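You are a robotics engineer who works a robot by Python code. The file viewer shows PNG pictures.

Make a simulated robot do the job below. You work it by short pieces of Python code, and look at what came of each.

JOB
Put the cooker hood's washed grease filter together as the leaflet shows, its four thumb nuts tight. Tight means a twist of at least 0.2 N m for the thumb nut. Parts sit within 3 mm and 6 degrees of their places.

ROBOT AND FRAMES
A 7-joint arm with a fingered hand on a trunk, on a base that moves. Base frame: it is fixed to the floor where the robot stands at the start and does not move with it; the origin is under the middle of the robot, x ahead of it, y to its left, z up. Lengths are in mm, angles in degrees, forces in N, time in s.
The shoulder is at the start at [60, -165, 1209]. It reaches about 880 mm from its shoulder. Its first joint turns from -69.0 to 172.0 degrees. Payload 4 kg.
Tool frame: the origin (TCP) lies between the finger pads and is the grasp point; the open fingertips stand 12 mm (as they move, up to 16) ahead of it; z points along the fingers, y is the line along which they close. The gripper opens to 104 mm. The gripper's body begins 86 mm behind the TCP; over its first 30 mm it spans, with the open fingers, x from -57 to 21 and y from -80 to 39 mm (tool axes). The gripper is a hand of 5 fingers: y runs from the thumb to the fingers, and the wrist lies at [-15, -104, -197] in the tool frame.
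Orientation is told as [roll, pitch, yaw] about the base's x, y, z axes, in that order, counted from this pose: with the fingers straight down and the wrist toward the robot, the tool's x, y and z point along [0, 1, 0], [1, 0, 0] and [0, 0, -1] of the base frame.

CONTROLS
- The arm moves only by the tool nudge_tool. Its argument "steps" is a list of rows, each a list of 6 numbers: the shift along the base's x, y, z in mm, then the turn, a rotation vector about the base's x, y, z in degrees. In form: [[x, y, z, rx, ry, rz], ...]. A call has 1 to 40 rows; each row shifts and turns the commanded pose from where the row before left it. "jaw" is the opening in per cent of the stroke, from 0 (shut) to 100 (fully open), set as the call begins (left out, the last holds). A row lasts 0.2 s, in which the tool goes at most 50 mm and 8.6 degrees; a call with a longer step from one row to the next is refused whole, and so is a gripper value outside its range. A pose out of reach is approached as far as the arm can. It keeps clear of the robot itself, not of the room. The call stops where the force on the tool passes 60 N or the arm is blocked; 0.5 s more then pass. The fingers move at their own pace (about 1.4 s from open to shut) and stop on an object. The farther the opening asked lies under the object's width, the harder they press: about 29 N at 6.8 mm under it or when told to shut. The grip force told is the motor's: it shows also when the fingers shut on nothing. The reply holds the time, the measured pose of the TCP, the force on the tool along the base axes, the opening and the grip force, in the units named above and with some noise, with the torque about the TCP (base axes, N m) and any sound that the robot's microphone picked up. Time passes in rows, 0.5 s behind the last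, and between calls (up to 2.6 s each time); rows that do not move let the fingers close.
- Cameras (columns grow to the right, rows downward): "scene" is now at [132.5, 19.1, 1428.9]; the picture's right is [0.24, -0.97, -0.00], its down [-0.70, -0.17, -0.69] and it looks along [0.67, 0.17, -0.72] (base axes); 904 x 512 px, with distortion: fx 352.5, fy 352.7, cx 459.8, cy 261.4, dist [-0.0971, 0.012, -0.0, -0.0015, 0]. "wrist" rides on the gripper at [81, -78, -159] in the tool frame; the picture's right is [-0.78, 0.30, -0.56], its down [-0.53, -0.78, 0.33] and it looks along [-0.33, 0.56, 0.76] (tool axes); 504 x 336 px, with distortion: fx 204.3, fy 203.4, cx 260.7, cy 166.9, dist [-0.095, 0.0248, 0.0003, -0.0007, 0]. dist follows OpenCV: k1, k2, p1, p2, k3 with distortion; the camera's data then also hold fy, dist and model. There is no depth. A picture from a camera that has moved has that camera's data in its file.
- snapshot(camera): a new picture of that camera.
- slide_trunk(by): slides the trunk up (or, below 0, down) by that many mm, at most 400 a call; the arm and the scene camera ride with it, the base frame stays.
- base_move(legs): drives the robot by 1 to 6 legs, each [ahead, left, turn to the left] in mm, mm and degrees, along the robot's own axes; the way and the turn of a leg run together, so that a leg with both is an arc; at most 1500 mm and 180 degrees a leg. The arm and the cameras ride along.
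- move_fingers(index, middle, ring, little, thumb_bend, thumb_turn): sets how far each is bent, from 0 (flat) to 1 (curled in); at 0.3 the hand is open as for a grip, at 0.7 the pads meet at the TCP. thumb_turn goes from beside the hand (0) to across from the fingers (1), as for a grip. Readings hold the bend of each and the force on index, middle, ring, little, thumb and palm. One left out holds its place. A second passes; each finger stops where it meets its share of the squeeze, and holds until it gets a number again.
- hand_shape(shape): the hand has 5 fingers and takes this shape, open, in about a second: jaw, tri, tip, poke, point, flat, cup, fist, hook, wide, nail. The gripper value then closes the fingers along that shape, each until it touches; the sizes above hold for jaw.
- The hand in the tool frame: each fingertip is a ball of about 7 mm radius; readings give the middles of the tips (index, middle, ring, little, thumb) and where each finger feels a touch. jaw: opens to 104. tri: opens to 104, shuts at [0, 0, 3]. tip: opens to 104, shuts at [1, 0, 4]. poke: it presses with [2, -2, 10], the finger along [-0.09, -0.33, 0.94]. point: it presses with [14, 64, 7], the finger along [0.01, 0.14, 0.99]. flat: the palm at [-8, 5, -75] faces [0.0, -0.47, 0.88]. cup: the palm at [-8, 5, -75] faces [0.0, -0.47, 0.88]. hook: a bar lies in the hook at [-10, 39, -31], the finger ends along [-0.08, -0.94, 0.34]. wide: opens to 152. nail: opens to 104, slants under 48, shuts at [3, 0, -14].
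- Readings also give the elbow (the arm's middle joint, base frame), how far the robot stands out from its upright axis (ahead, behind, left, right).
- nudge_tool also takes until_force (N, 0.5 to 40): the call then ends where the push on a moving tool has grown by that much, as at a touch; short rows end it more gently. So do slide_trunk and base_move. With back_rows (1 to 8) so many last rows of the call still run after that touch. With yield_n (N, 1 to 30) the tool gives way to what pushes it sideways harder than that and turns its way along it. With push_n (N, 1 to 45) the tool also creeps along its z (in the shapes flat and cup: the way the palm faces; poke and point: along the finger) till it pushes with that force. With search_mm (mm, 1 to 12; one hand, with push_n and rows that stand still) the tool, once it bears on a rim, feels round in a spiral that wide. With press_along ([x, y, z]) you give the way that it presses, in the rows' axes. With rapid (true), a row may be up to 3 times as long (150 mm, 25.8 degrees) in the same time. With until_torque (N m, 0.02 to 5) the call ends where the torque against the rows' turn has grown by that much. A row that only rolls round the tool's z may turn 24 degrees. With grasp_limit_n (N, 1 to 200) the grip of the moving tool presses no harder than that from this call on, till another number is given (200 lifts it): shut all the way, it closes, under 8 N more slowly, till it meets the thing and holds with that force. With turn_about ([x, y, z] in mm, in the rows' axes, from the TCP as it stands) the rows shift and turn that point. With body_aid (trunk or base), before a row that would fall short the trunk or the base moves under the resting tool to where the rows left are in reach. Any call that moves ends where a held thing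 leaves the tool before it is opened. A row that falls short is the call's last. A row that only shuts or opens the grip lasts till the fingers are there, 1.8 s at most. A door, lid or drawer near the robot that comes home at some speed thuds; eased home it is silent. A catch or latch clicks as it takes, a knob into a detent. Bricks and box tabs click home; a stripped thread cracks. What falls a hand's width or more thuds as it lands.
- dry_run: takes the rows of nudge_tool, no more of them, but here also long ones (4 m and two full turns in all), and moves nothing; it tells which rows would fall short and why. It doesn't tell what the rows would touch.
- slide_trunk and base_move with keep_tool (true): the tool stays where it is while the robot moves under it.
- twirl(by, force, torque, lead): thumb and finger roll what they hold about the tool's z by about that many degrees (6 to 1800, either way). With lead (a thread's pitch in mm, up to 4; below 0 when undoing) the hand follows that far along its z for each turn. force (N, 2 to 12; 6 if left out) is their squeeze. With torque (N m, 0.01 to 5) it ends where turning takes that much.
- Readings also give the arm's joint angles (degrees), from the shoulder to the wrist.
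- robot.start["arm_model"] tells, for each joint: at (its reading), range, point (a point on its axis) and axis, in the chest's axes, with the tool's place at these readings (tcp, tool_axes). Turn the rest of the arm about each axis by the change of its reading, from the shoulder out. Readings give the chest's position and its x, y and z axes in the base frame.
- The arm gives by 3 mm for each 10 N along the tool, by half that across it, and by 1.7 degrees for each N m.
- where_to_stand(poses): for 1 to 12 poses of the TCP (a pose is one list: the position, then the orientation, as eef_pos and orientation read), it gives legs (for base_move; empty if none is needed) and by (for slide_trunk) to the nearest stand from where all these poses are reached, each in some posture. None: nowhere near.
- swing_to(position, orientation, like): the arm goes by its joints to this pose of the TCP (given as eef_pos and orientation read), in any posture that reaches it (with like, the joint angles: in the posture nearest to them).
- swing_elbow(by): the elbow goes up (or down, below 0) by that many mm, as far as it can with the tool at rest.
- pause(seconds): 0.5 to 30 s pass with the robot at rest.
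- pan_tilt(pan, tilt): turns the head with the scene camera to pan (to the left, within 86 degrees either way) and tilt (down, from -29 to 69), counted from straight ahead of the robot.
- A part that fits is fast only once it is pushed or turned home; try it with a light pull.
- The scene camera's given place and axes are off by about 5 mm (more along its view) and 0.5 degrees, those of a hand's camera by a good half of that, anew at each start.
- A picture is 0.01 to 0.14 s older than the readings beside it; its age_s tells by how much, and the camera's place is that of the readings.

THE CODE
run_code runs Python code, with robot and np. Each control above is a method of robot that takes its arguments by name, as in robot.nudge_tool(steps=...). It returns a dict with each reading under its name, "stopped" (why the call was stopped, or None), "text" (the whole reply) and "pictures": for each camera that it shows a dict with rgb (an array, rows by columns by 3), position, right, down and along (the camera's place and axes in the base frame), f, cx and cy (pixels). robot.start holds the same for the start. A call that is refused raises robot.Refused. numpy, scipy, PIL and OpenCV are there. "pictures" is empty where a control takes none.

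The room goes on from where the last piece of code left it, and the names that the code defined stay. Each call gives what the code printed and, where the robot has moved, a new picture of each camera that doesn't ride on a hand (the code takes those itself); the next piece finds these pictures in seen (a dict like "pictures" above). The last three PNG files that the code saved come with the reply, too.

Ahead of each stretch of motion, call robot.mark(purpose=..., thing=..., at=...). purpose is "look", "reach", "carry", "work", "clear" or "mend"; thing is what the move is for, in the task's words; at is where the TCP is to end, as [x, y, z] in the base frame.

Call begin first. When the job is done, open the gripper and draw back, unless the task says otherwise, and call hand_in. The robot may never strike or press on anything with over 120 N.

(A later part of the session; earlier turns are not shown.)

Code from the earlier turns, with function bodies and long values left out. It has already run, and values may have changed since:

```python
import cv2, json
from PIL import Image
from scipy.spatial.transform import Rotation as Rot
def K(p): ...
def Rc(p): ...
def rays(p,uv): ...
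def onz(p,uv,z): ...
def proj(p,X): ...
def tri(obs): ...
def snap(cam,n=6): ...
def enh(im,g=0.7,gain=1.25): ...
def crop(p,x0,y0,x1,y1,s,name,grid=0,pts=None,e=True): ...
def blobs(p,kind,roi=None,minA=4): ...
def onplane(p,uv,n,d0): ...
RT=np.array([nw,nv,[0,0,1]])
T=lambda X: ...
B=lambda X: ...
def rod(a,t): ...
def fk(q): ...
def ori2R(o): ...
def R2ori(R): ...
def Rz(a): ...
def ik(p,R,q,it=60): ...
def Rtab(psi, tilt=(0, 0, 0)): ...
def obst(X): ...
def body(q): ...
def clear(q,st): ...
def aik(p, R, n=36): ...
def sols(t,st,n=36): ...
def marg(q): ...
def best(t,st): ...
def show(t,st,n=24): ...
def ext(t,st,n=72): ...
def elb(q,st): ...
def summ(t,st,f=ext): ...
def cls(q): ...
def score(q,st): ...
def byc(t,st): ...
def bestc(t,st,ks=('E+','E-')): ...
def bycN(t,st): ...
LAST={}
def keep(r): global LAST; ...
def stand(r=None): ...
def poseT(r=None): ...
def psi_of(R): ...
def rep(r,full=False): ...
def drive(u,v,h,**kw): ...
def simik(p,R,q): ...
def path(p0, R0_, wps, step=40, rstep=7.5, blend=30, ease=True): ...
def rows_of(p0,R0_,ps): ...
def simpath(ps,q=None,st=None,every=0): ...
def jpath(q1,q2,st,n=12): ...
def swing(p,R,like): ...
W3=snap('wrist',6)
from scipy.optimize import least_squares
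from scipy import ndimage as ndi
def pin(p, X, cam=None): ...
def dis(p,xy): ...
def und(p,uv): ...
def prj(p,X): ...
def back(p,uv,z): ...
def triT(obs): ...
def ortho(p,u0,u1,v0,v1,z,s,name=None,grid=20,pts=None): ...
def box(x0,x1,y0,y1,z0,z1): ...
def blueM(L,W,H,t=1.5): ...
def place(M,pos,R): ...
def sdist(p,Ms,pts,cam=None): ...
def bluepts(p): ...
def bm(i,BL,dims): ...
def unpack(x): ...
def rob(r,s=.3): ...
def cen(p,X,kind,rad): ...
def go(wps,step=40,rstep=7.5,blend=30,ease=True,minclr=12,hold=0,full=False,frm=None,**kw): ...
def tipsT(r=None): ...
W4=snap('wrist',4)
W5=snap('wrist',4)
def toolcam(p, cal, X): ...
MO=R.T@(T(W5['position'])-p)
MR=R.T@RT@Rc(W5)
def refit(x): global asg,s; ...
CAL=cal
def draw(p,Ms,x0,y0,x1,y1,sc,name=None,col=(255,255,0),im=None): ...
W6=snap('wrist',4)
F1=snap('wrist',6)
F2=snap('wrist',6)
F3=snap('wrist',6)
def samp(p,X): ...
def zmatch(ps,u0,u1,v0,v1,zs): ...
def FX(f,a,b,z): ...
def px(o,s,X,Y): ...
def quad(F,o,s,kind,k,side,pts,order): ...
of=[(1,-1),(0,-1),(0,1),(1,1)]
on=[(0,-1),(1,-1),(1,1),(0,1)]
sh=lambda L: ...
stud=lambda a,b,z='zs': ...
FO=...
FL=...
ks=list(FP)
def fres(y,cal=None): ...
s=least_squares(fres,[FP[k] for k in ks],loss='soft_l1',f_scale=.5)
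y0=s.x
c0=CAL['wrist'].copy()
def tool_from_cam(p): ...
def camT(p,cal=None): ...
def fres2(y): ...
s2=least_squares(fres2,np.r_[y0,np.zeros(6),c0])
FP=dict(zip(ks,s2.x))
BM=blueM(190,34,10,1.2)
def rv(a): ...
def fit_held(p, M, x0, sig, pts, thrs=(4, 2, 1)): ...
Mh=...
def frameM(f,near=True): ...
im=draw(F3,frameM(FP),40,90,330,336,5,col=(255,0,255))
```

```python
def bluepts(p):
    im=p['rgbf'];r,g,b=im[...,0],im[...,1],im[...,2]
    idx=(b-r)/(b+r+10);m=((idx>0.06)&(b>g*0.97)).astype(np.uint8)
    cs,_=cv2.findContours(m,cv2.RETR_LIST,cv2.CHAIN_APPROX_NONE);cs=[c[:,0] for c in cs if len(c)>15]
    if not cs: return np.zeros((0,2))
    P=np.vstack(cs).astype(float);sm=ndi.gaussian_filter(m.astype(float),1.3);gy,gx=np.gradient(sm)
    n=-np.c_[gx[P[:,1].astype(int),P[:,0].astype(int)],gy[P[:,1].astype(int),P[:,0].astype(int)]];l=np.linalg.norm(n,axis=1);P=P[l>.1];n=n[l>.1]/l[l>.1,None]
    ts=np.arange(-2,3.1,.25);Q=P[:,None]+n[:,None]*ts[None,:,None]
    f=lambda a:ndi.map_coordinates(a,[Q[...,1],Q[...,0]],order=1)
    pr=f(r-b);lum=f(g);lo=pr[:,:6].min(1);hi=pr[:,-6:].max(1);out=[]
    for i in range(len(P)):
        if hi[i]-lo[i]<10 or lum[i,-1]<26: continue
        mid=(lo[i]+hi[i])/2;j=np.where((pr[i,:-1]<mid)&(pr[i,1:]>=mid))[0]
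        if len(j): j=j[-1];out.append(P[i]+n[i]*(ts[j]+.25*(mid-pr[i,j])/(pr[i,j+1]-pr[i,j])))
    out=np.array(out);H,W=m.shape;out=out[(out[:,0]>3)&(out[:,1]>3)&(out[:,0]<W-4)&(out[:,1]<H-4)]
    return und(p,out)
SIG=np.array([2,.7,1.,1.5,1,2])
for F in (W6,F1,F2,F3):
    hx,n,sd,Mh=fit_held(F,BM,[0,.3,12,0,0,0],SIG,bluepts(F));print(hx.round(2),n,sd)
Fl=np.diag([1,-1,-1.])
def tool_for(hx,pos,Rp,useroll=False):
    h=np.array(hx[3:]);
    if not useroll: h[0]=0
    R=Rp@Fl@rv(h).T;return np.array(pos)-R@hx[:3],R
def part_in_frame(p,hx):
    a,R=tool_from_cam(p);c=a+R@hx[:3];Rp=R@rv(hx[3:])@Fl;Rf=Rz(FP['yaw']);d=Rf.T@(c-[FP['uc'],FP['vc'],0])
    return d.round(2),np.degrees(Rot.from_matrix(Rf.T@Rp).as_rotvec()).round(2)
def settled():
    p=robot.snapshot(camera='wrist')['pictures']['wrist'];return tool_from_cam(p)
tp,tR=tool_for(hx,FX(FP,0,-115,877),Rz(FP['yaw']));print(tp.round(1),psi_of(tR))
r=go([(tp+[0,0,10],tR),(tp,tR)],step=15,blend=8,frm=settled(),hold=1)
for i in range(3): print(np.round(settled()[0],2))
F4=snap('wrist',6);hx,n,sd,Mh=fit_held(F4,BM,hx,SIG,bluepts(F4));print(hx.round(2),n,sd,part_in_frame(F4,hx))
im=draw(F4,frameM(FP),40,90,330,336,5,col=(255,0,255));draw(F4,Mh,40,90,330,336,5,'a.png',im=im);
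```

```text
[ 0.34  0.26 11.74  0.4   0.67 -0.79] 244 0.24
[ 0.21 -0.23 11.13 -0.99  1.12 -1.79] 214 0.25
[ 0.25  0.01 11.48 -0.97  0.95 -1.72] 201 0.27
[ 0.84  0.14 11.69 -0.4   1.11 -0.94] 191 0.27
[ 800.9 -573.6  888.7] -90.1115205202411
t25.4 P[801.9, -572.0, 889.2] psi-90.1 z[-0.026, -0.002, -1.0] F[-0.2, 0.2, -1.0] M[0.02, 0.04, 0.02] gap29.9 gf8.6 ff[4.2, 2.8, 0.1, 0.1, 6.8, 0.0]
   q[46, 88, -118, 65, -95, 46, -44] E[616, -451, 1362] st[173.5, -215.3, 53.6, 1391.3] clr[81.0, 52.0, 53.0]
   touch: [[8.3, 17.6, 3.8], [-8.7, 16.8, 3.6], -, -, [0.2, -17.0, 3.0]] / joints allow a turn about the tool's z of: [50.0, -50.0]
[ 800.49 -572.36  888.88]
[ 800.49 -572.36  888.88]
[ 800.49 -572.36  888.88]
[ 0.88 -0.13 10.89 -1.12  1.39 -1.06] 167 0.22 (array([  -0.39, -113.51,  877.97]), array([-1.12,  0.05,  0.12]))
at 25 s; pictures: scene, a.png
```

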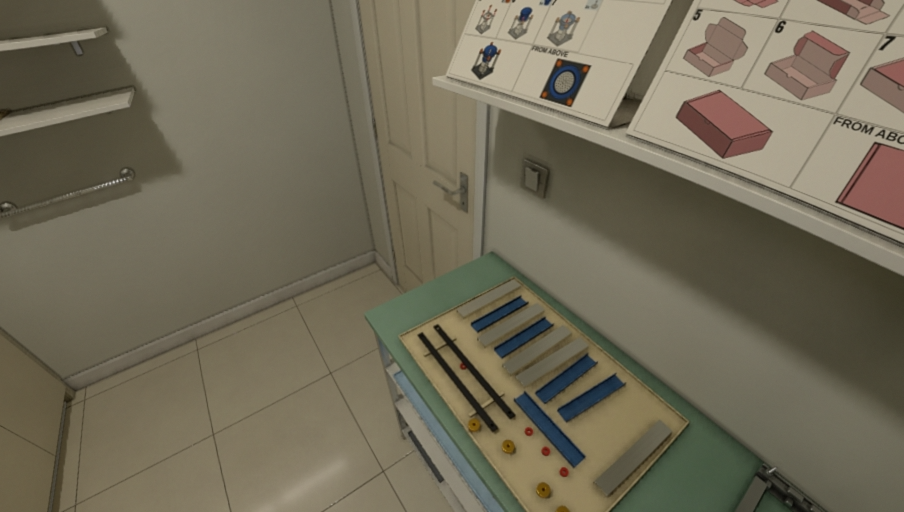

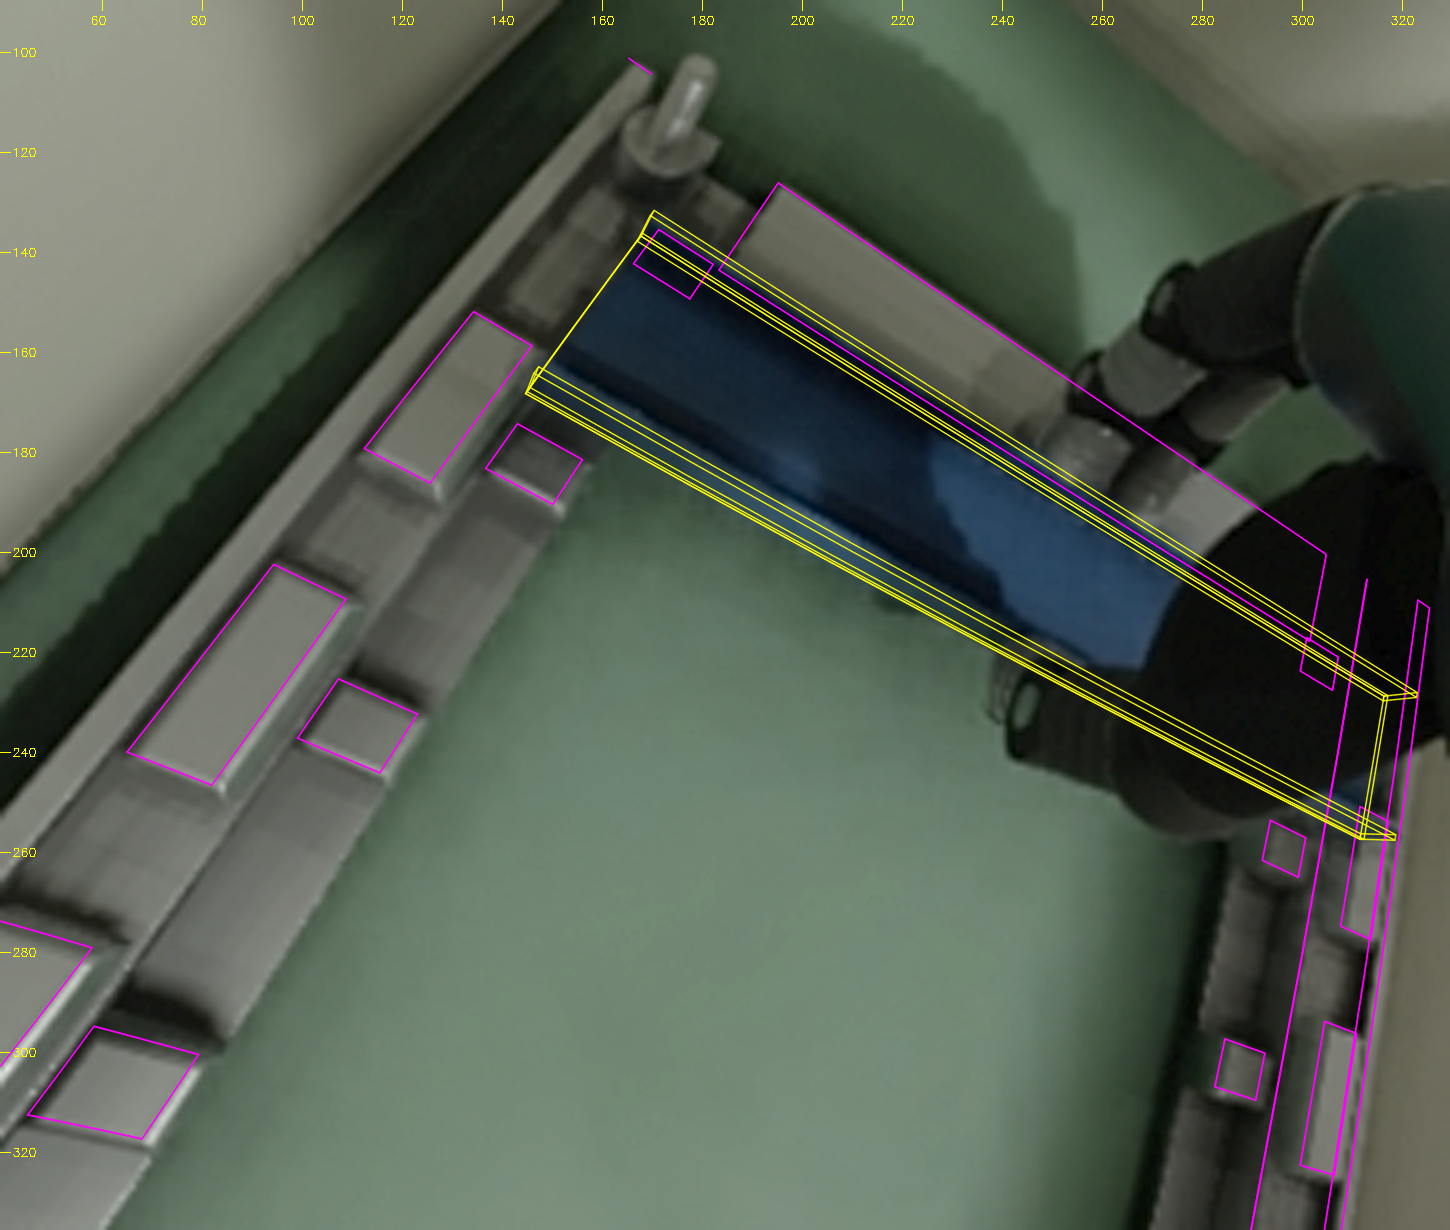

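```python
print(LAST['pictures'].keys())
for k,p in LAST['pictures'].items():
    if k=='wrist': a,R=tool_from_cam(p);print('reply',a.round(2),round(psi_of(R),2),R[:,2].round(4),p['age_s'])
F4b=snap('wrist',4);a,R=tool_from_cam(F4b);print('now',a.round(2),round(psi_of(R),2),R[:,2].round(4),F4b['age_s'])
def shift(A,Bb,x0,y0,x1,y1):
    a=A['rgb'].astype(np.float32).mean(2)[y0:y1,x0:x1];b=Bb['rgb'].astype(np.float32).mean(2)[y0:y1,x0:x1]
    w=np.eye(2,3,dtype=np.float32);cc,w=cv2.findTransformECC(a,b,w,cv2.MOTION_TRANSLATION);return w[:,2].round(2)
print(shift(F4,F4b,60,170,150,300))
r=rep(robot.pause(seconds=0.5));F4c=snap('wrist',4);a,R=tool_from_cam(F4c);print('after',a.round(2),round(psi_of(R),2),R[:,2].round(4),F4c['age_s'],shift(F4,F4c,60,170,150,300))
```

```text
dict_keys([])
now [ 800.49 -572.36  888.88] -90.13 [-0.025  -0.0002 -0.9997] 0.047
[ 0. -0.]
t25.9 P[801.9, -572.0, 889.3] psi-90.1 z[-0.026, -0.002, -1.0] F[-0.1, 0.1, -1.0] M[0.02, 0.01, 0.02] gap29.9 gf7.9 ff[4.1, 2.8, 0.0, 0.0, 6.8, 0.1]
   q[46, 88, -118, 65, -95, 46, -44] E[616, -451, 1362] st[173.5, -215.4, 53.6, 1391.3] clr[81.0, 52.0, 53.0]
   mean force: [-0.1, -0.17, -0.45] / touch: [[8.0, 16.6, 4.0], [-8.5, 17.2, 3.9], -, -, [-0.2, -17.0, 3.4]]
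after [ 800.49 -572.44  888.82] -90.13 [-0.025  -0.0007 -0.9997] 0.025 [-0.07  0.04]
at 26 s; pictures: scene
```

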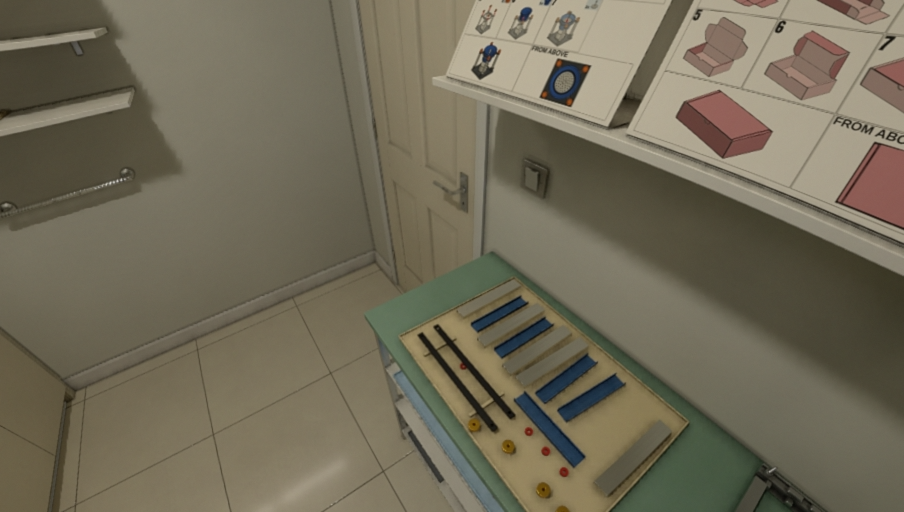

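```python
def frame_edges(f):
    E=[]  # (p0,p1) in frame axes
    def rect(a0,a1,b0,b1,z,skip=()):
        c=[(a0,b0),(a1,b0),(a1,b1),(a0,b1)]
        for i in range(4):
            if i not in skip: E.append((np.r_[c[i],z],np.r_[c[(i+1)%4],z]))
    for sd in (1,-1):
        for k in range(7): rect(sd*f['ra0'],sd*f['ra1'],(3-k)*f['p']-f['wr'],(3-k)*f['p']+f['wr'],f['zr'])
        for k in range(1,6): rect(sd*f['ba0'],sd*f['ba1'],(3-k)*f['p']-f['wb'],(3-k)*f['p']+f['wb'],f['zb'])
        for a in ('w0','w1'): E.append((np.array([sd*f[a],-160,f['zw']]),np.array([sd*f[a],160,f['zw']])))
        for b in ('s0','s1'): E.append((np.array([-f['sa'],sd*f[b],f['zsb']]),np.array([f['sa'],sd*f[b],f['zsb']])))
    X=[];D=[]
    for a,b in E:
        L=np.linalg.norm(b-a);n=max(3,int(L/(2 if L<40 else 6)))
        for t in np.linspace(1.5/L,1-1.5/L,n): X.append(a+(b-a)*t);D.append((b-a)/L)
    return np.array(X),np.array(D)
HM=np.zeros((336,504),np.uint8)
cv2.fillPoly(HM,[np.array([(296,124),(335,122),(504,230),(504,336),(365,336),(345,275),(325,243),(290,260),(268,260),(232,242),(232,212),(262,208),(243,180),(250,158),(268,138)])],1)
def register(p,occ=(),f=None,rng=(3,1.8,1.3),rot=True,show=False):
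    f=f or FP;X,D=frame_edges(f);Rf=Rz(f['yaw']);c=np.array([f['uc'],f['vc'],0]);X=X@Rf.T+c;D=D@Rf.T
    g=np.log(p['rgbf'].mean(2)+10);p['off']=np.zeros(3);o0,R0_=camT(p);x=np.zeros(6)
    uv=prj(p,X);ok=(uv[:,0]>5)&(uv[:,0]<498)&(uv[:,1]>5)&(uv[:,1]<330)&((X-o0)@R0_[:,2]>60)
    ok[ok]&=HM[uv[ok,1].astype(int),uv[ok,0].astype(int)]==0
    if len(occ): ok&=sdist(p,occ,pin(p,X))>3
    X=X[ok];D=D[ok];piv=X.mean(0)
    cam=lambda x:(piv+rv(x[3:])@(o0-piv)+x[:3],rv(x[3:])@R0_)
    for rg in rng:
        uv=dis(p,pin(p,X,cam(x)));t=dis(p,pin(p,X+D,cam(x)))-uv;t/=np.linalg.norm(t,axis=1)[:,None];n=np.c_[-t[:,1],t[:,0]]
        ts=np.arange(-rg-.5,rg+.51,.125);Q=uv[:,None]+n[:,None]*ts[None,:,None]
        pr=sum(ndi.map_coordinates(g,[Q[...,1]+k*t[:,1,None],Q[...,0]+k*t[:,0,None]],order=3) for k in(-1,0,1))/3
        G=np.abs(pr[:,8:]-pr[:,:-8]);tt=ts[4:-4];j=(G*np.exp(-.5*(tt/rg)**2)).argmax(1);good=(j>0)&(j<len(tt)-1)&(G[np.arange(len(j)),j]>.04)
        tgt=uv+n*tt[j][:,None]
        s=least_squares(lambda x:np.r_[rob(np.sum((dis(p,pin(p,X[good],cam(x)))-tgt[good])*n[good],1),.4)/1.2,x/[2,2,1,.1,.1,.3]],x);x=s.x
    return x,cam(x),int(good.sum()),float(np.median(np.abs(s.fun[:-6]*1.2)).round(2))
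RD={'F1':[800.0,-298.6,933.4],'F2':[799.0,-439.9,917.5],'F3':[799.9,-546.1,913.0],'F4':[801.9,-572.0,889.2]}
for k,F in (('F1',F1),('F2',F2),('F3',F3),('F4',F4)):
    F['off']=np.zeros(3);h_,_,_,Mh=fit_held(F,BM,hx,SIG,bluepts(F));x_,cam,n,md=register(F,Mh)
    print(k,x_.round(2),n,md,'reading-cam',(RD[k]-tool_from_cam(F)[0]).round(2))
```

```text
F1 [ 0.58 -1.36 -0.76 -0.01  0.01  0.06] 523 0.29 reading-cam [ 0.59 -0.39  0.43]
F2 [-1.26  0.14 -1.14 -0.03 -0.   -0.04] 531 0.19 reading-cam [-2.78  1.    0.37]
F3 [-0.15 -0.15 -0.23  0.01  0.05 -0.12] 365 0.22 reading-cam [-0.03  0.98  1.06]
F4 [ 1.23 -0.37 -1.08  0.01  0.04  0.07] 327 0.2 reading-cam [1.41 0.36 0.32]
at 26 s; pictures: none, as the robot has not moved
```

```python
def look(hx0,M,ptsf=None,occ=(),n=5,sig=None):
    F=snap('wrist',n);F['off']=np.zeros(3)
    h,npt,sd,Mh=fit_held(F,M,hx0,SIG if sig is None else sig,(ptsf or bluepts)(F));o0,Rc0=camT(F)
    x_,(o,Rc1),ne,md=register(F,list(Mh)+list(occ));dR=Rc1@Rc0.T;a,R=tool_from_cam(F)
    a=o+dR@(a-o0);R=dR@R;c=a+R@h[:3];Rp=R@rv(h[3:])@Fl;Rf=Rz(FP['yaw'])
    d=Rf.T@(c-[FP['uc'],FP['vc'],0]);ang=np.degrees(Rot.from_matrix(Rf.T@Rp).as_rotvec())
    print('held',h.round(2),npt,sd,'reg',x_.round(2),ne,md,'\n  part a,b,z',d.round(2),'ang',ang.round(2))
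    F['off']=o-o0;F['Mh']=[m+F['off'] for m in Mh];return F,h,d,ang
def rel(d,rot=(0,0,0),n=1,hold=0,full=False,pre=None,**kw):
    # d in frame axes; pre: fraction-free first row that takes all the sideways part
    Rf=Rz(FP['yaw']);d=Rf@np.array(d,float);rot=Rf@np.array(rot,float)
    if pre is None: rows=[np.r_[B(d/n),B(rot/n)].tolist()]*n
    else: rows=[np.r_[B([d[0],d[1],pre]),B(rot)].tolist()]+[np.r_[0,0,(d[2]-pre)/n,0,0,0].tolist()]*n
    return rep(robot.nudge_tool(steps=rows+[[0]*6]*hold,**kw),full)
def view(F,name='a.png',extra=(),box_=(60,100,335,320),s=5):
    im=draw(F,frameM(FP)+list(extra),*box_,s,col=(255,0,255));draw(F,F.get('Mh',[]),*box_,s,name,im=im)
F,hx,d,ang=look([0,.3,12,0,0,0],BM)
rel([-d[0],-115-d[1],868.5-d[2]],[0,0,-ang[2]],n=2,pre=-2)
F5,hx,d,ang=look([0,.3,12,0,0,0],BM);crop(F5,110,110,335,300,6,'a.png',grid=20);
```

```text
held [ 0.92 -0.06 10.9  -0.94  1.09 -1.  ] 171 0.24 reg [ 1.2  -0.33 -1.01  0.01  0.03  0.06] 325 0.2 
  part a,b,z [   0.91 -114.03  876.89] ang [-0.96  0.38  0.12]
t26.8 P[799.3, -571.7, 882.5] psi-90.1 z[-0.026, -0.002, -1.0] F[0.1, 0.2, -1.5] M[0.03, -0.01, -0.01] gap29.9 gf7.9 ff[3.7, 2.9, 0.0, 0.1, 6.4, 0.1]
   q[45, 86, -119, 64, -94, 45, -44] E[621, -446, 1356] st[173.6, -215.3, 53.6, 1391.2] clr[77.0, 53.0, 55.0]
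   touch: [[8.2, 17.6, 3.8], [-9.4, 16.5, 3.9], -, -, [-0.9, -17.0, 3.4]] / joints allow a turn about the tool's z of: [40.0, -50.0]
held [ 0.55 -0.25 10.44 -1.54  1.72 -1.93] 184 0.26 reg [-0.78  0.35 -2.46  0.02  0.04  0.01] 327 0.21 
  part a,b,z [  -1.21 -114.77  868.94] ang [-1.57 -0.24  1.04]
at 27 s; pictures: scene, a.png
```

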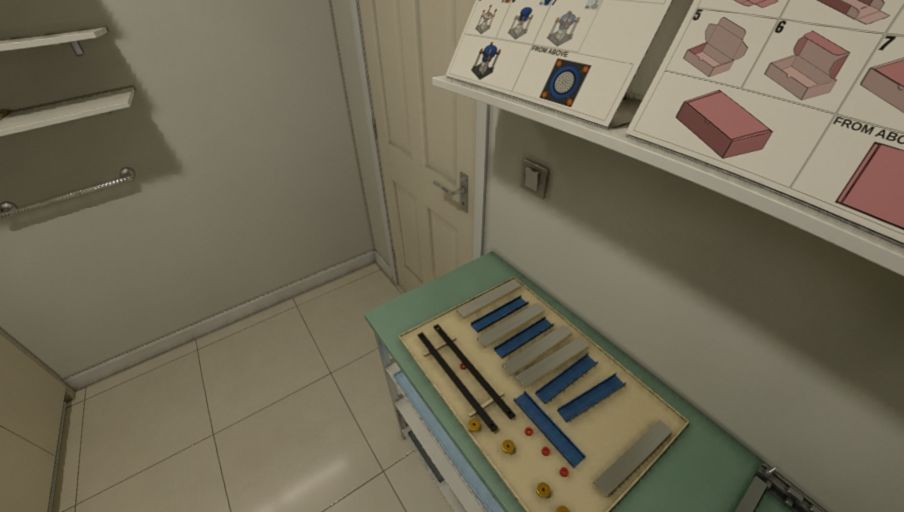

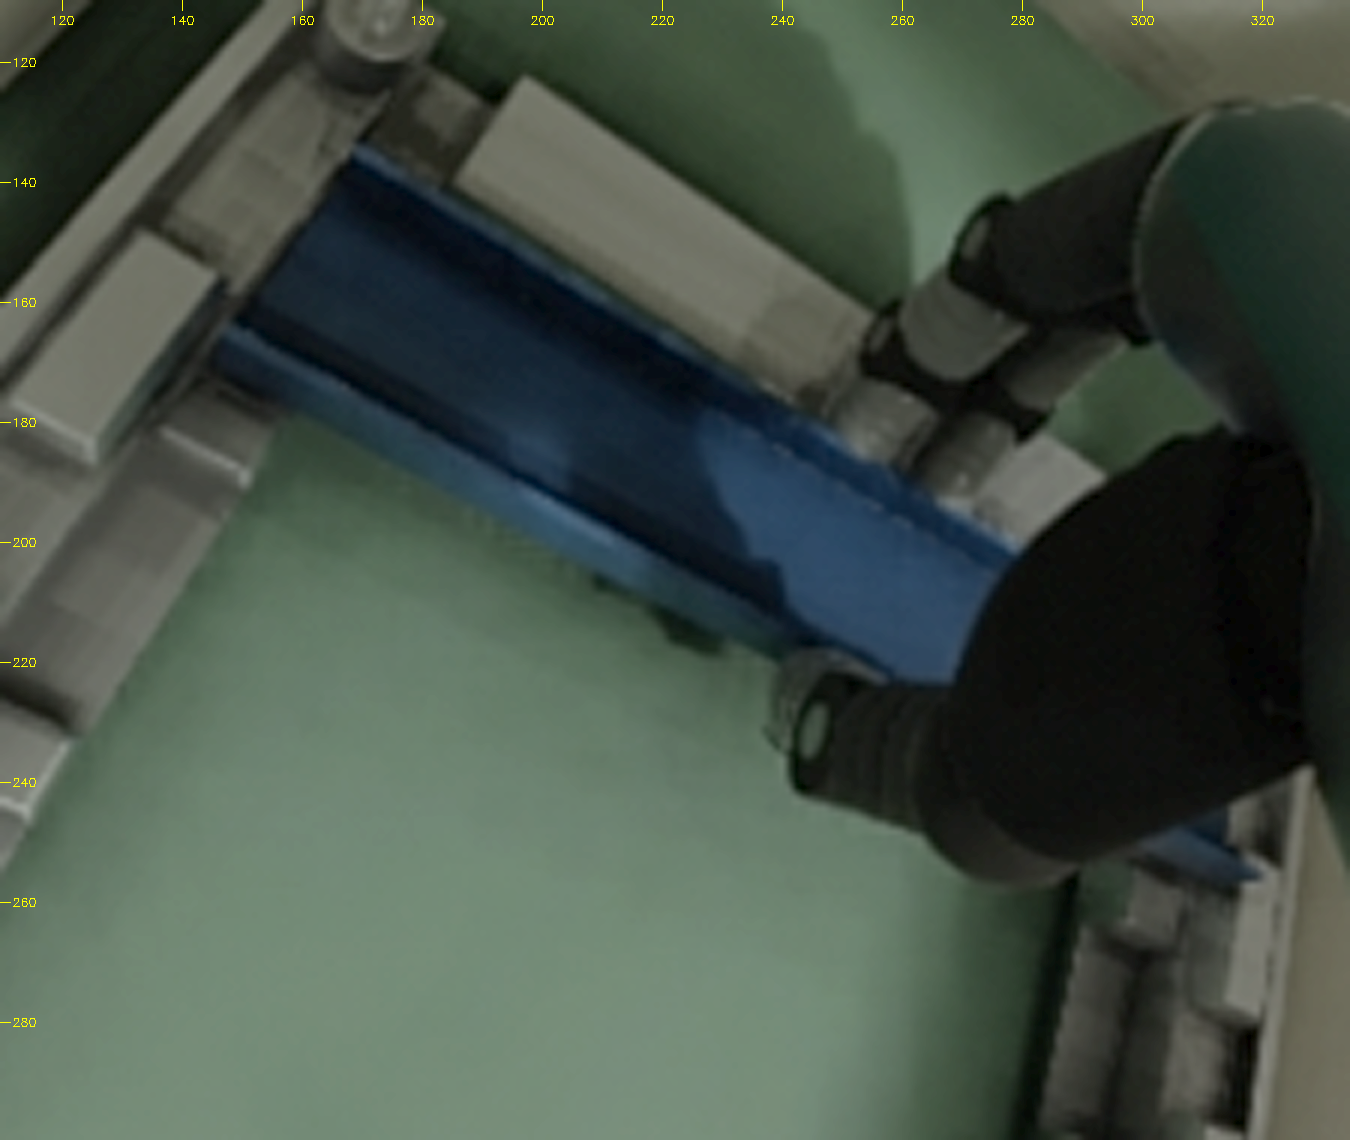

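```python
def edgefit(p,M,x0,sig,chan,rngs=(3,1.8,1.2),mask=None,segs=None,ret=False):
    # fit part pose in the tool frame to colour edges along the model's silhouette
    x=np.array(x0,float);cam=(MO+MR@CAL['wrist'][:3],MR@rv(CAL['wrist'][3:]))
    X=[];D=[]
    for b in M:
        for i in range(8):
            for j in (1,2,4):
                if not i&j:
                    L=np.linalg.norm(b[i+j]-b[i])
                    if L>4:
                        for t in np.linspace(1/L,1-1/L,int(L/1.5)): X.append(b[i]+t*(b[i+j]-b[i]));D.append((b[i+j]-b[i])/L)
    X=np.array(X);D=np.array(D);tf=lambda x,X:X@(rv(x[3:])@Fl).T+x[:3];P=lambda x,X:dis(p,pin(p,tf(x,X),cam))
    for rg in rngs:
        Ms=[tf(x,b) for b in M];xy=pin(p,tf(x,X),cam);uv=P(x,X);t=P(x,X+D)-uv;t/=np.linalg.norm(t,axis=1)[:,None];n=np.c_[-t[:,1],t[:,0]]
        sg=np.sign(sdist(p,Ms,xy+n,cam)-sdist(p,Ms,xy-n,cam));n*=sg[:,None]
        ok=(sdist(p,Ms,xy+.3*n,cam)>.22)&(sdist(p,Ms,xy+2*n,cam)>1.5)&(uv[:,0]>5)&(uv[:,0]<498)&(uv[:,1]>5)&(uv[:,1]<330)
        ok[ok]&=(HM2 if mask is None else mask)[uv[ok,1].astype(int),uv[ok,0].astype(int)]==0
        ts=np.arange(-rg-.75,rg+.76,.125);Q=uv[ok][:,None]+n[ok][:,None]*ts[None,:,None];tk=t[ok]
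        pr=sum(ndi.map_coordinates(chan,[Q[...,1]+k*tk[:,1,None],Q[...,0]+k*tk[:,0,None]],order=3) for k in(-1,0,1))/3
        G=pr[:,12:]-pr[:,:-12];tt=ts[6:-6];j=G.argmax(1);good=(j>0)&(j<len(tt)-1)&(G.max(1)>4)
        tgt=(uv[ok]+n[ok]*tt[j][:,None])[good];ng=n[ok][good];Xg=X[ok][good]
        s=least_squares(lambda x:np.r_[rob(np.sum((P(x,Xg)-tgt)*ng,1),.3)/1.0,(x-x0)/sig],x);x=s.x
    if ret: return x,tgt,np.sum((P(x,Xg)-tgt)*ng,1)
    return x,len(Xg),float(np.std(np.sum((P(x,Xg)-tgt)*ng,1)).round(2))
HM2=np.zeros((336,504),np.uint8)
cv2.fillPoly(HM2,[np.array([(296,124),(335,122),(504,230),(504,336),(365,336),(345,275),(325,241),(300,253),(290,260),(268,260),(234,242),(234,213),(264,215),(275,200),(298,180)])],1)
bch=lambda p:p['rgbf']@np.array([.3,.7,-1],np.float32)
for F in (W5,W6,F1,F2,F3,F4,F5):
    h,n,sd=edgefit(F,BM,[0,.3,12,0,0,0],np.array([2,1,1.5,1.5,1.5,2]),bch(F));h2=edgefit(F,BM,[0,.3,12,0,0,0],np.array([2,1,.1,.1,.1,2]),bch(F));print(h.round(2),n,sd,h2[0].round(2),h2[2])
h,tg_,e=edgefit(F5,BM,[0,.3,12,0,0,0],np.array([2,1,1.5,1.5,1.5,2]),bch(F5),ret=True)
c=crop(F5,130,120,335,270,7,None)
for (u,v),k in zip(tg_,e): cv2.circle(c,(int((u-130+.5)*7),int((v-120+.5)*7)),2,(255,0,0) if k>.3 else (0,255,255) if k<-.3 else (255,255,0),-1)
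Image.fromarray(c).save('a.png')
```

```text
[-0.75 -1.24  9.95 -1.62  1.5  -1.04] 251 0.26 [-0.43 -0.57 11.96 -0.02  0.04 -0.54] 0.4
[ 0.42 -0.07 11.42 -0.3   0.74 -0.78] 251 0.2 [ 0.56  0.15 11.99 -0.01  0.04 -0.52] 0.23
[ 0.26 -0.1  11.46 -0.02  0.83 -1.7 ] 245 0.23 [ 0.42  0.15 11.99 -0.01  0.03 -1.42] 0.25
[ 0.3  -0.05 11.8  -0.29  0.74 -1.59] 248 0.22 [ 0.42  0.03 12.   -0.01  0.03 -1.34] 0.26
[ 0.73  0.11 11.74 -0.23  0.99 -0.9 ] 255 0.23 [ 0.88  0.23 11.99 -0.01  0.04 -0.56] 0.27
[ 0.59 -0.18 11.17 -0.3   1.19 -0.98] 236 0.21 [ 0.79  0.15 11.98 -0.01  0.04 -0.54] 0.27
[ 0.59 -0.24 10.96 -0.27  1.44 -1.96] 196 0.27 [ 0.81  0.24 11.98 -0.01  0.04 -1.5 ] 0.35
at 27 s; pictures: a.png
```

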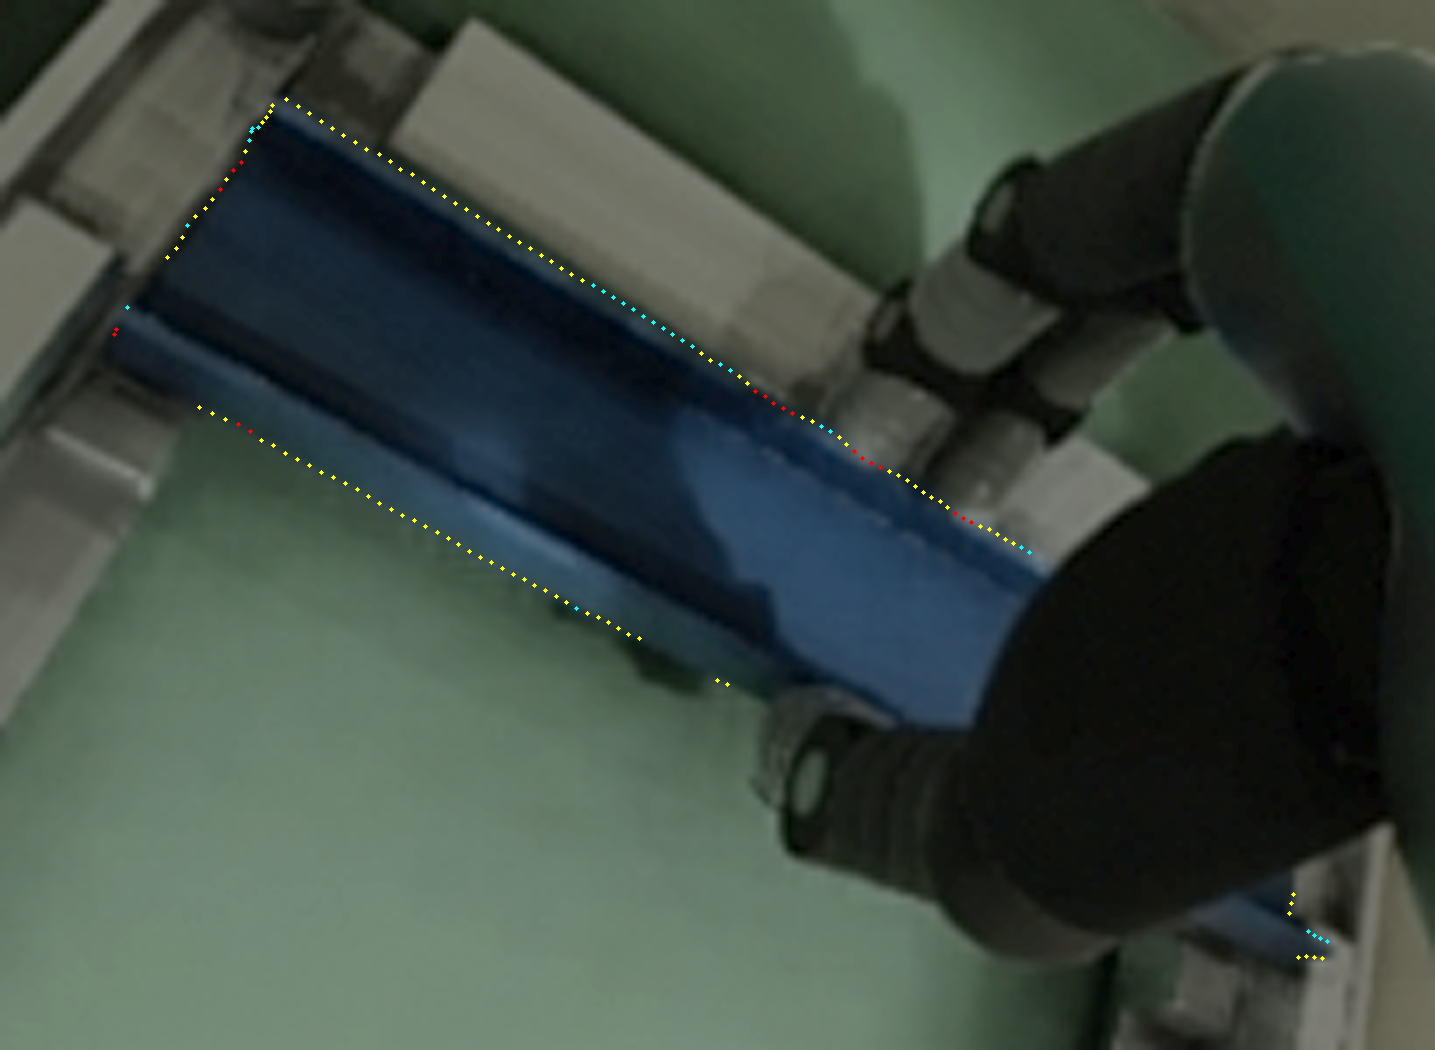

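```python
SIG=np.array([2,1,.4,.3,.3,2])
def look(hx0,M,chan=None,occ=(),n=5,sig=None,F=None):
    F=F or snap('wrist',n);F['off']=np.zeros(3)
    h,npt,sd=edgefit(F,M,np.array(hx0,float),SIG if sig is None else sig,(chan or bch)(F));o0,Rc0=camT(F);a,R=tool_from_cam(F)
    Mh=place(M,a+R@h[:3],R@rv(h[3:])@Fl)
    x_,(o,Rc1),ne,md=register(F,list(Mh)+list(occ));dR=Rc1@Rc0.T
    a=o+dR@(a-o0);R=dR@R;c=a+R@h[:3];Rp=R@rv(h[3:])@Fl;Rf=Rz(FP['yaw'])
    d=Rf.T@(c-[FP['uc'],FP['vc'],0]);ang=np.degrees(Rot.from_matrix(Rf.T@Rp).as_rotvec())
    print('held',h.round(2),npt,sd,'reg',x_.round(2),ne,md,'\n  part a,b,z',d.round(2),'ang',ang.round(2))
    F['off']=o-o0;F['Mh']=[m+F['off'] for m in Mh];F['tool']=(a,R);return F,h,d,ang
HB0=[0,.2,12,0,0,0]
F,hx,d,ang=look(HB0,BM,F=F5)
r=rel([-d[0],-115-d[1],-12],[0,-1.2,-ang[2]*.5],n=8,pre=0,until_force=2.0,full=True)
F6,hx,d,ang=look(HB0,BM,sig=np.array([2,1,1,1,2,2]));crop(F6,110,110,335,300,5,'a.png',grid=20);
```

```text
held [ 0.73  0.12 11.7  -0.08  0.34 -1.59] 196 0.32 reg [-0.78  0.35 -2.46  0.02  0.04  0.01] 327 0.21 
  part a,b,z [  -1.06 -115.14  867.67] ang [-0.1   1.13  0.67]
t28.3 P[800.6, -573.5, 878.5] psi-90.4 z[-0.003, 0.0, -1.0] F[-0.2, 1.7, 0.8] M[-0.01, 0.02, -0.05] gap31.5 gf8.3 ff[6.3, 3.1, 0.1, 0.0, 7.3, 0.0]
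   q[44, 86, -119, 64, -95, 44, -42] E[620, -446, 1353] st[172.8, -214.2, 53.6, 1390.5] clr[73.0, 56.0, 57.0]
   STOP stopped in row 5: the force on the tool changed by as much as was asked; the commanded pose now lies on the row's line, as far along as the tool got
   touch: [[7.6, 19.0, 5.2], [-9.2, 18.3, 4.2], -, -, [0.3, -16.4, 3.2]] / joints allow a turn about the tool's z of: [50.0, -50.0] / stopped in row 5: the force on the tool changed by as much as was asked; the commanded pose now lies on the row's line, as far along as the tool got
   tips[[9.1, 20.3, 3.8], [-8.9, 21.6, 4.6], [-25.2, -4.0, -64.9], [-37.1, -6.4, -70.5], [0.2, -22.9, 1.9]] bend[0.59, 0.59, 1.0, 1.0, 0.58, 1.0]
held [ 0.63 -0.45 11.24 -0.47  2.05 -1.81] 180 0.22 reg [-0.11 -1.01 -2.18  0.01  0.03 -0.04] 325 0.21 
  part a,b,z [   0.07 -114.21  864.91] ang [-0.52 -1.87  0.52]
at 28 s; pictures: scene, a.png
```

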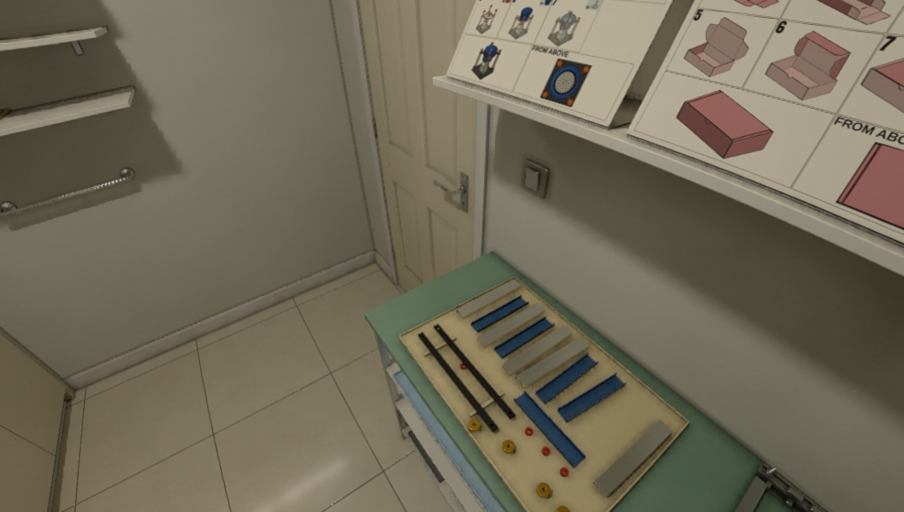

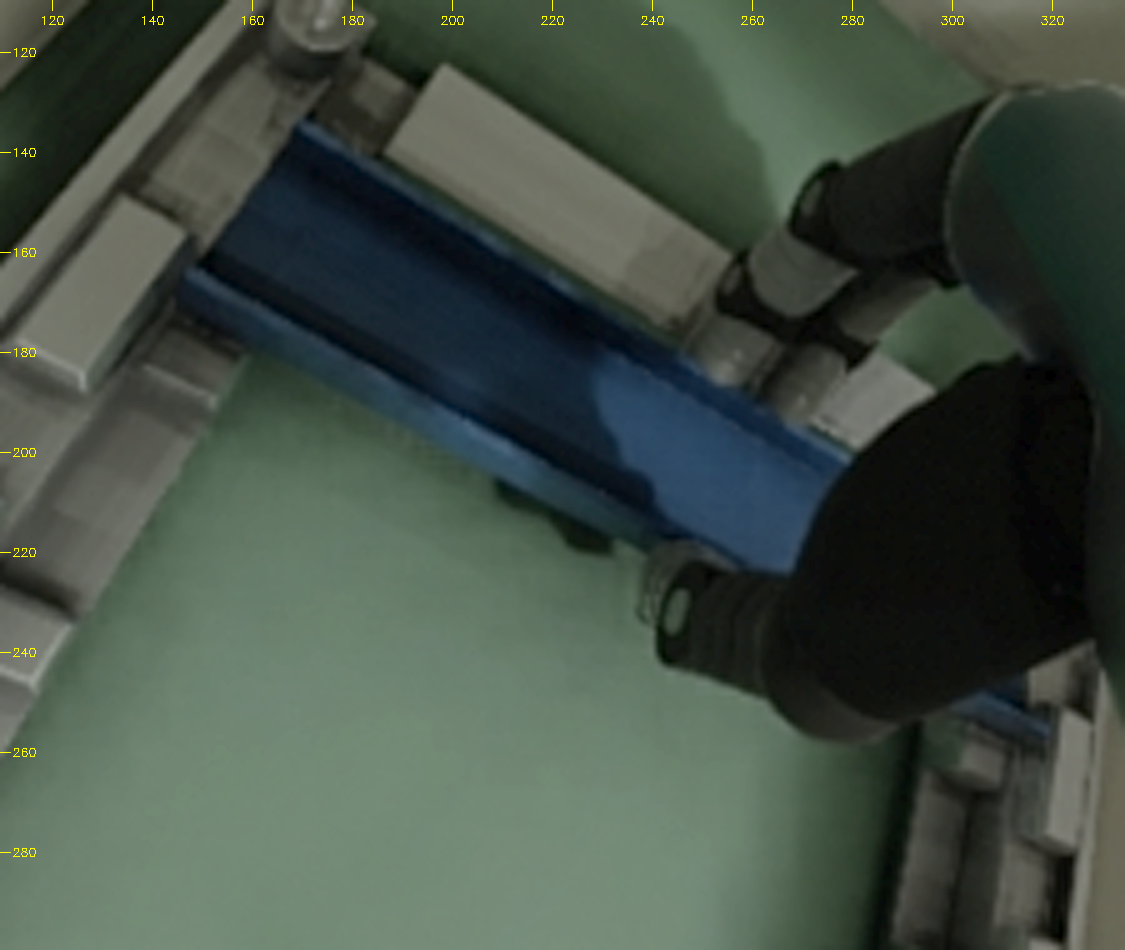

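```python
a=[ortho(F,875,912,-605,-535,866,11,grid=10) for F in (F5,F6)];b=[ortho(F,692,729,-605,-535,865,11,grid=10) for F in (F5,F6)]
Image.fromarray(np.vstack([np.hstack(a),np.hstack(b)])).save('a.png')
print(FX(FP,95.6,-115,866),FX(FP,-95.6,-115,866),FX(FP,88,-92,866))
```

```text
[ 897.09836681 -572.34460485  866.        ] [ 705.91829541 -575.10509354  866.        ] [ 889.1670918  -549.45672865  866.        ]
at 28 s; pictures: a.png
```

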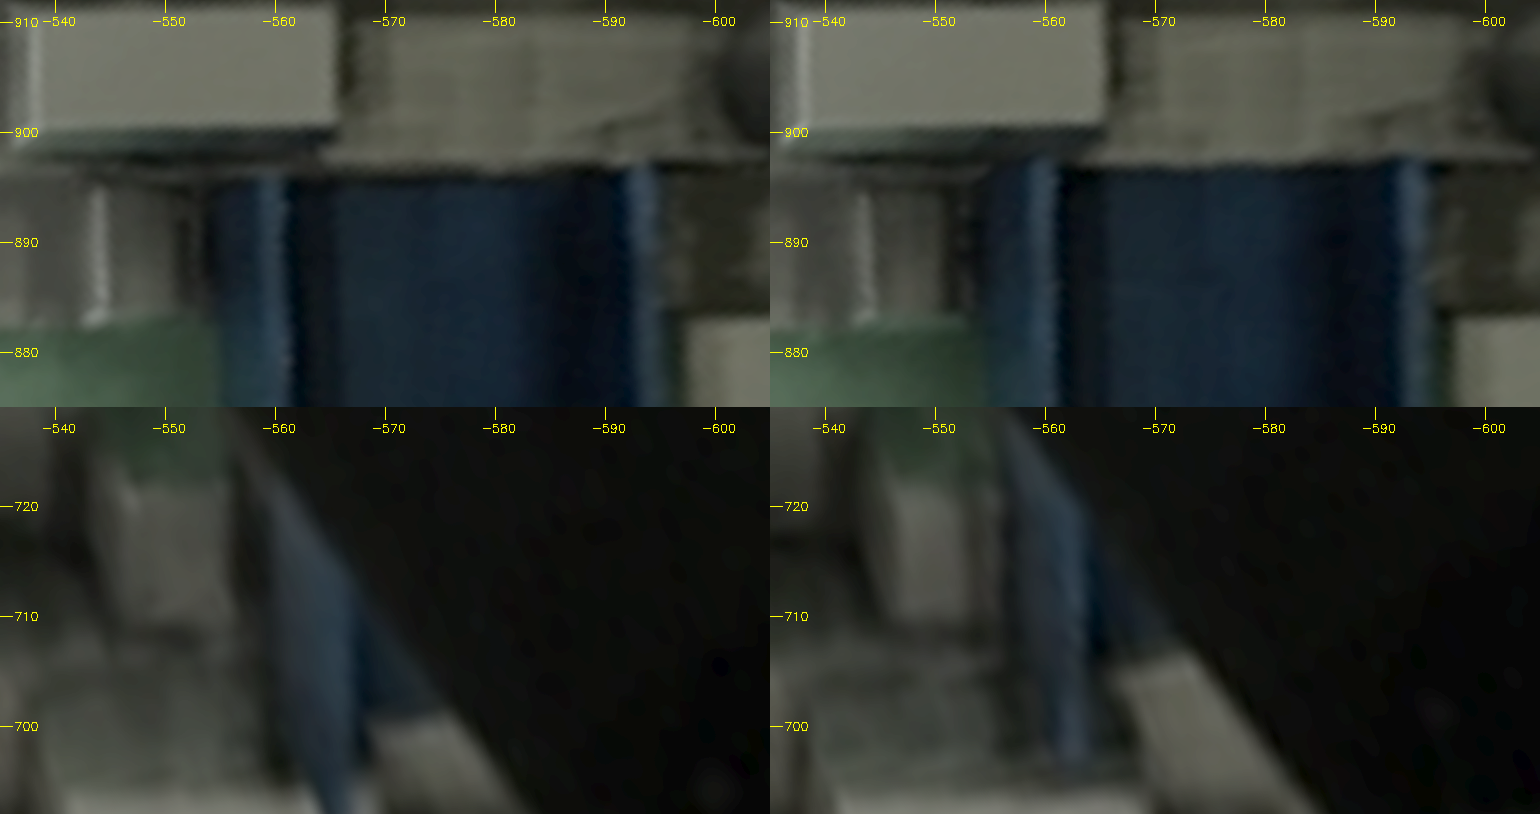

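```python
r=rel([-.6,-.2,-.3],hold=1)
r=rel([0,0,0],jaw=35,hold=2,full=True)
robot.mark(purpose="clear",thing="first blue channel",at=B([800,-540,915]).tolist())
r=rel([0,0,22],n=3)
F7=snap('wrist',5);crop(F7,110,110,335,300,5,'a.png',grid=20);
```

```text
t28.8 P[800.4, -573.5, 878.5] psi-90.4 z[-0.002, 0.0, -1.0] F[0.5, 1.6, 1.2] M[-0.03, -0.02, -0.01] gap31.5 gf8.2 ff[6.0, 3.2, 0.0, 0.0, 7.2, 0.0]
   q[44, 86, -119, 64, -95, 44, -42] E[620, -445, 1353] st[173.1, -214.3, 53.6, 1390.6] clr[73.0, 56.0, 56.0]
   touch: [[8.6, 18.9, 5.2], [-9.8, 17.8, 3.6], -, -, [0.1, -15.9, 1.8]] / joints allow a turn about the tool's z of: [50.0, -50.0]
t30.0 P[800.3, -573.0, 878.0] psi-90.4 z[-0.002, -0.002, -1.0] F[0.4, 3.4, 3.7] M[-0.06, -0.01, 0.0] gap36.1 gf0.1 ff[2.8, 1.4, 0.1, 0.0, 0.0, 0.1]
   q[44, 86, -119, 64, -95, 44, -42] E[624, -446, 1356] st[172.8, -213.8, 53.6, 1390.6] clr[72.0, 56.0, 57.0]
   mean force: [0.37, 1.75, 2.14] / touch: [[5.8, 24.6, 9.5], [-9.5, 25.3, 10.3], -, -, -] / joints allow a turn about the tool's z of: [50.0, -50.0]
   tips[[9.3, 21.9, 3.5], [-9.2, 24.7, 3.3], [-25.2, -4.0, -64.9], [-37.1, -6.4, -70.5], [-0.4, -25.5, 3.7]] bend[0.59, 0.58, 1.0, 1.0, 0.56, 1.0]
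t31.1 P[798.9, -574.7, 899.6] psi-90.4 z[-0.002, 0.0, -1.0] F[-0.1, 0.0, -0.2] M[-0.03, 0.02, 0.05] gap37.8 gf0.0 ff[0.0, 0.0, 0.0, 0.1, 0.0, 0.0]
   q[46, 90, -117, 68, -98, 47, -42] E[612, -458, 1376] st[173.5, -214.0, 53.6, 1390.3] clr[81.0, 56.0, 53.0]
   joints allow a turn about the tool's z of: [50.0, -50.0]
at 31 s; pictures: scene, a.png
```

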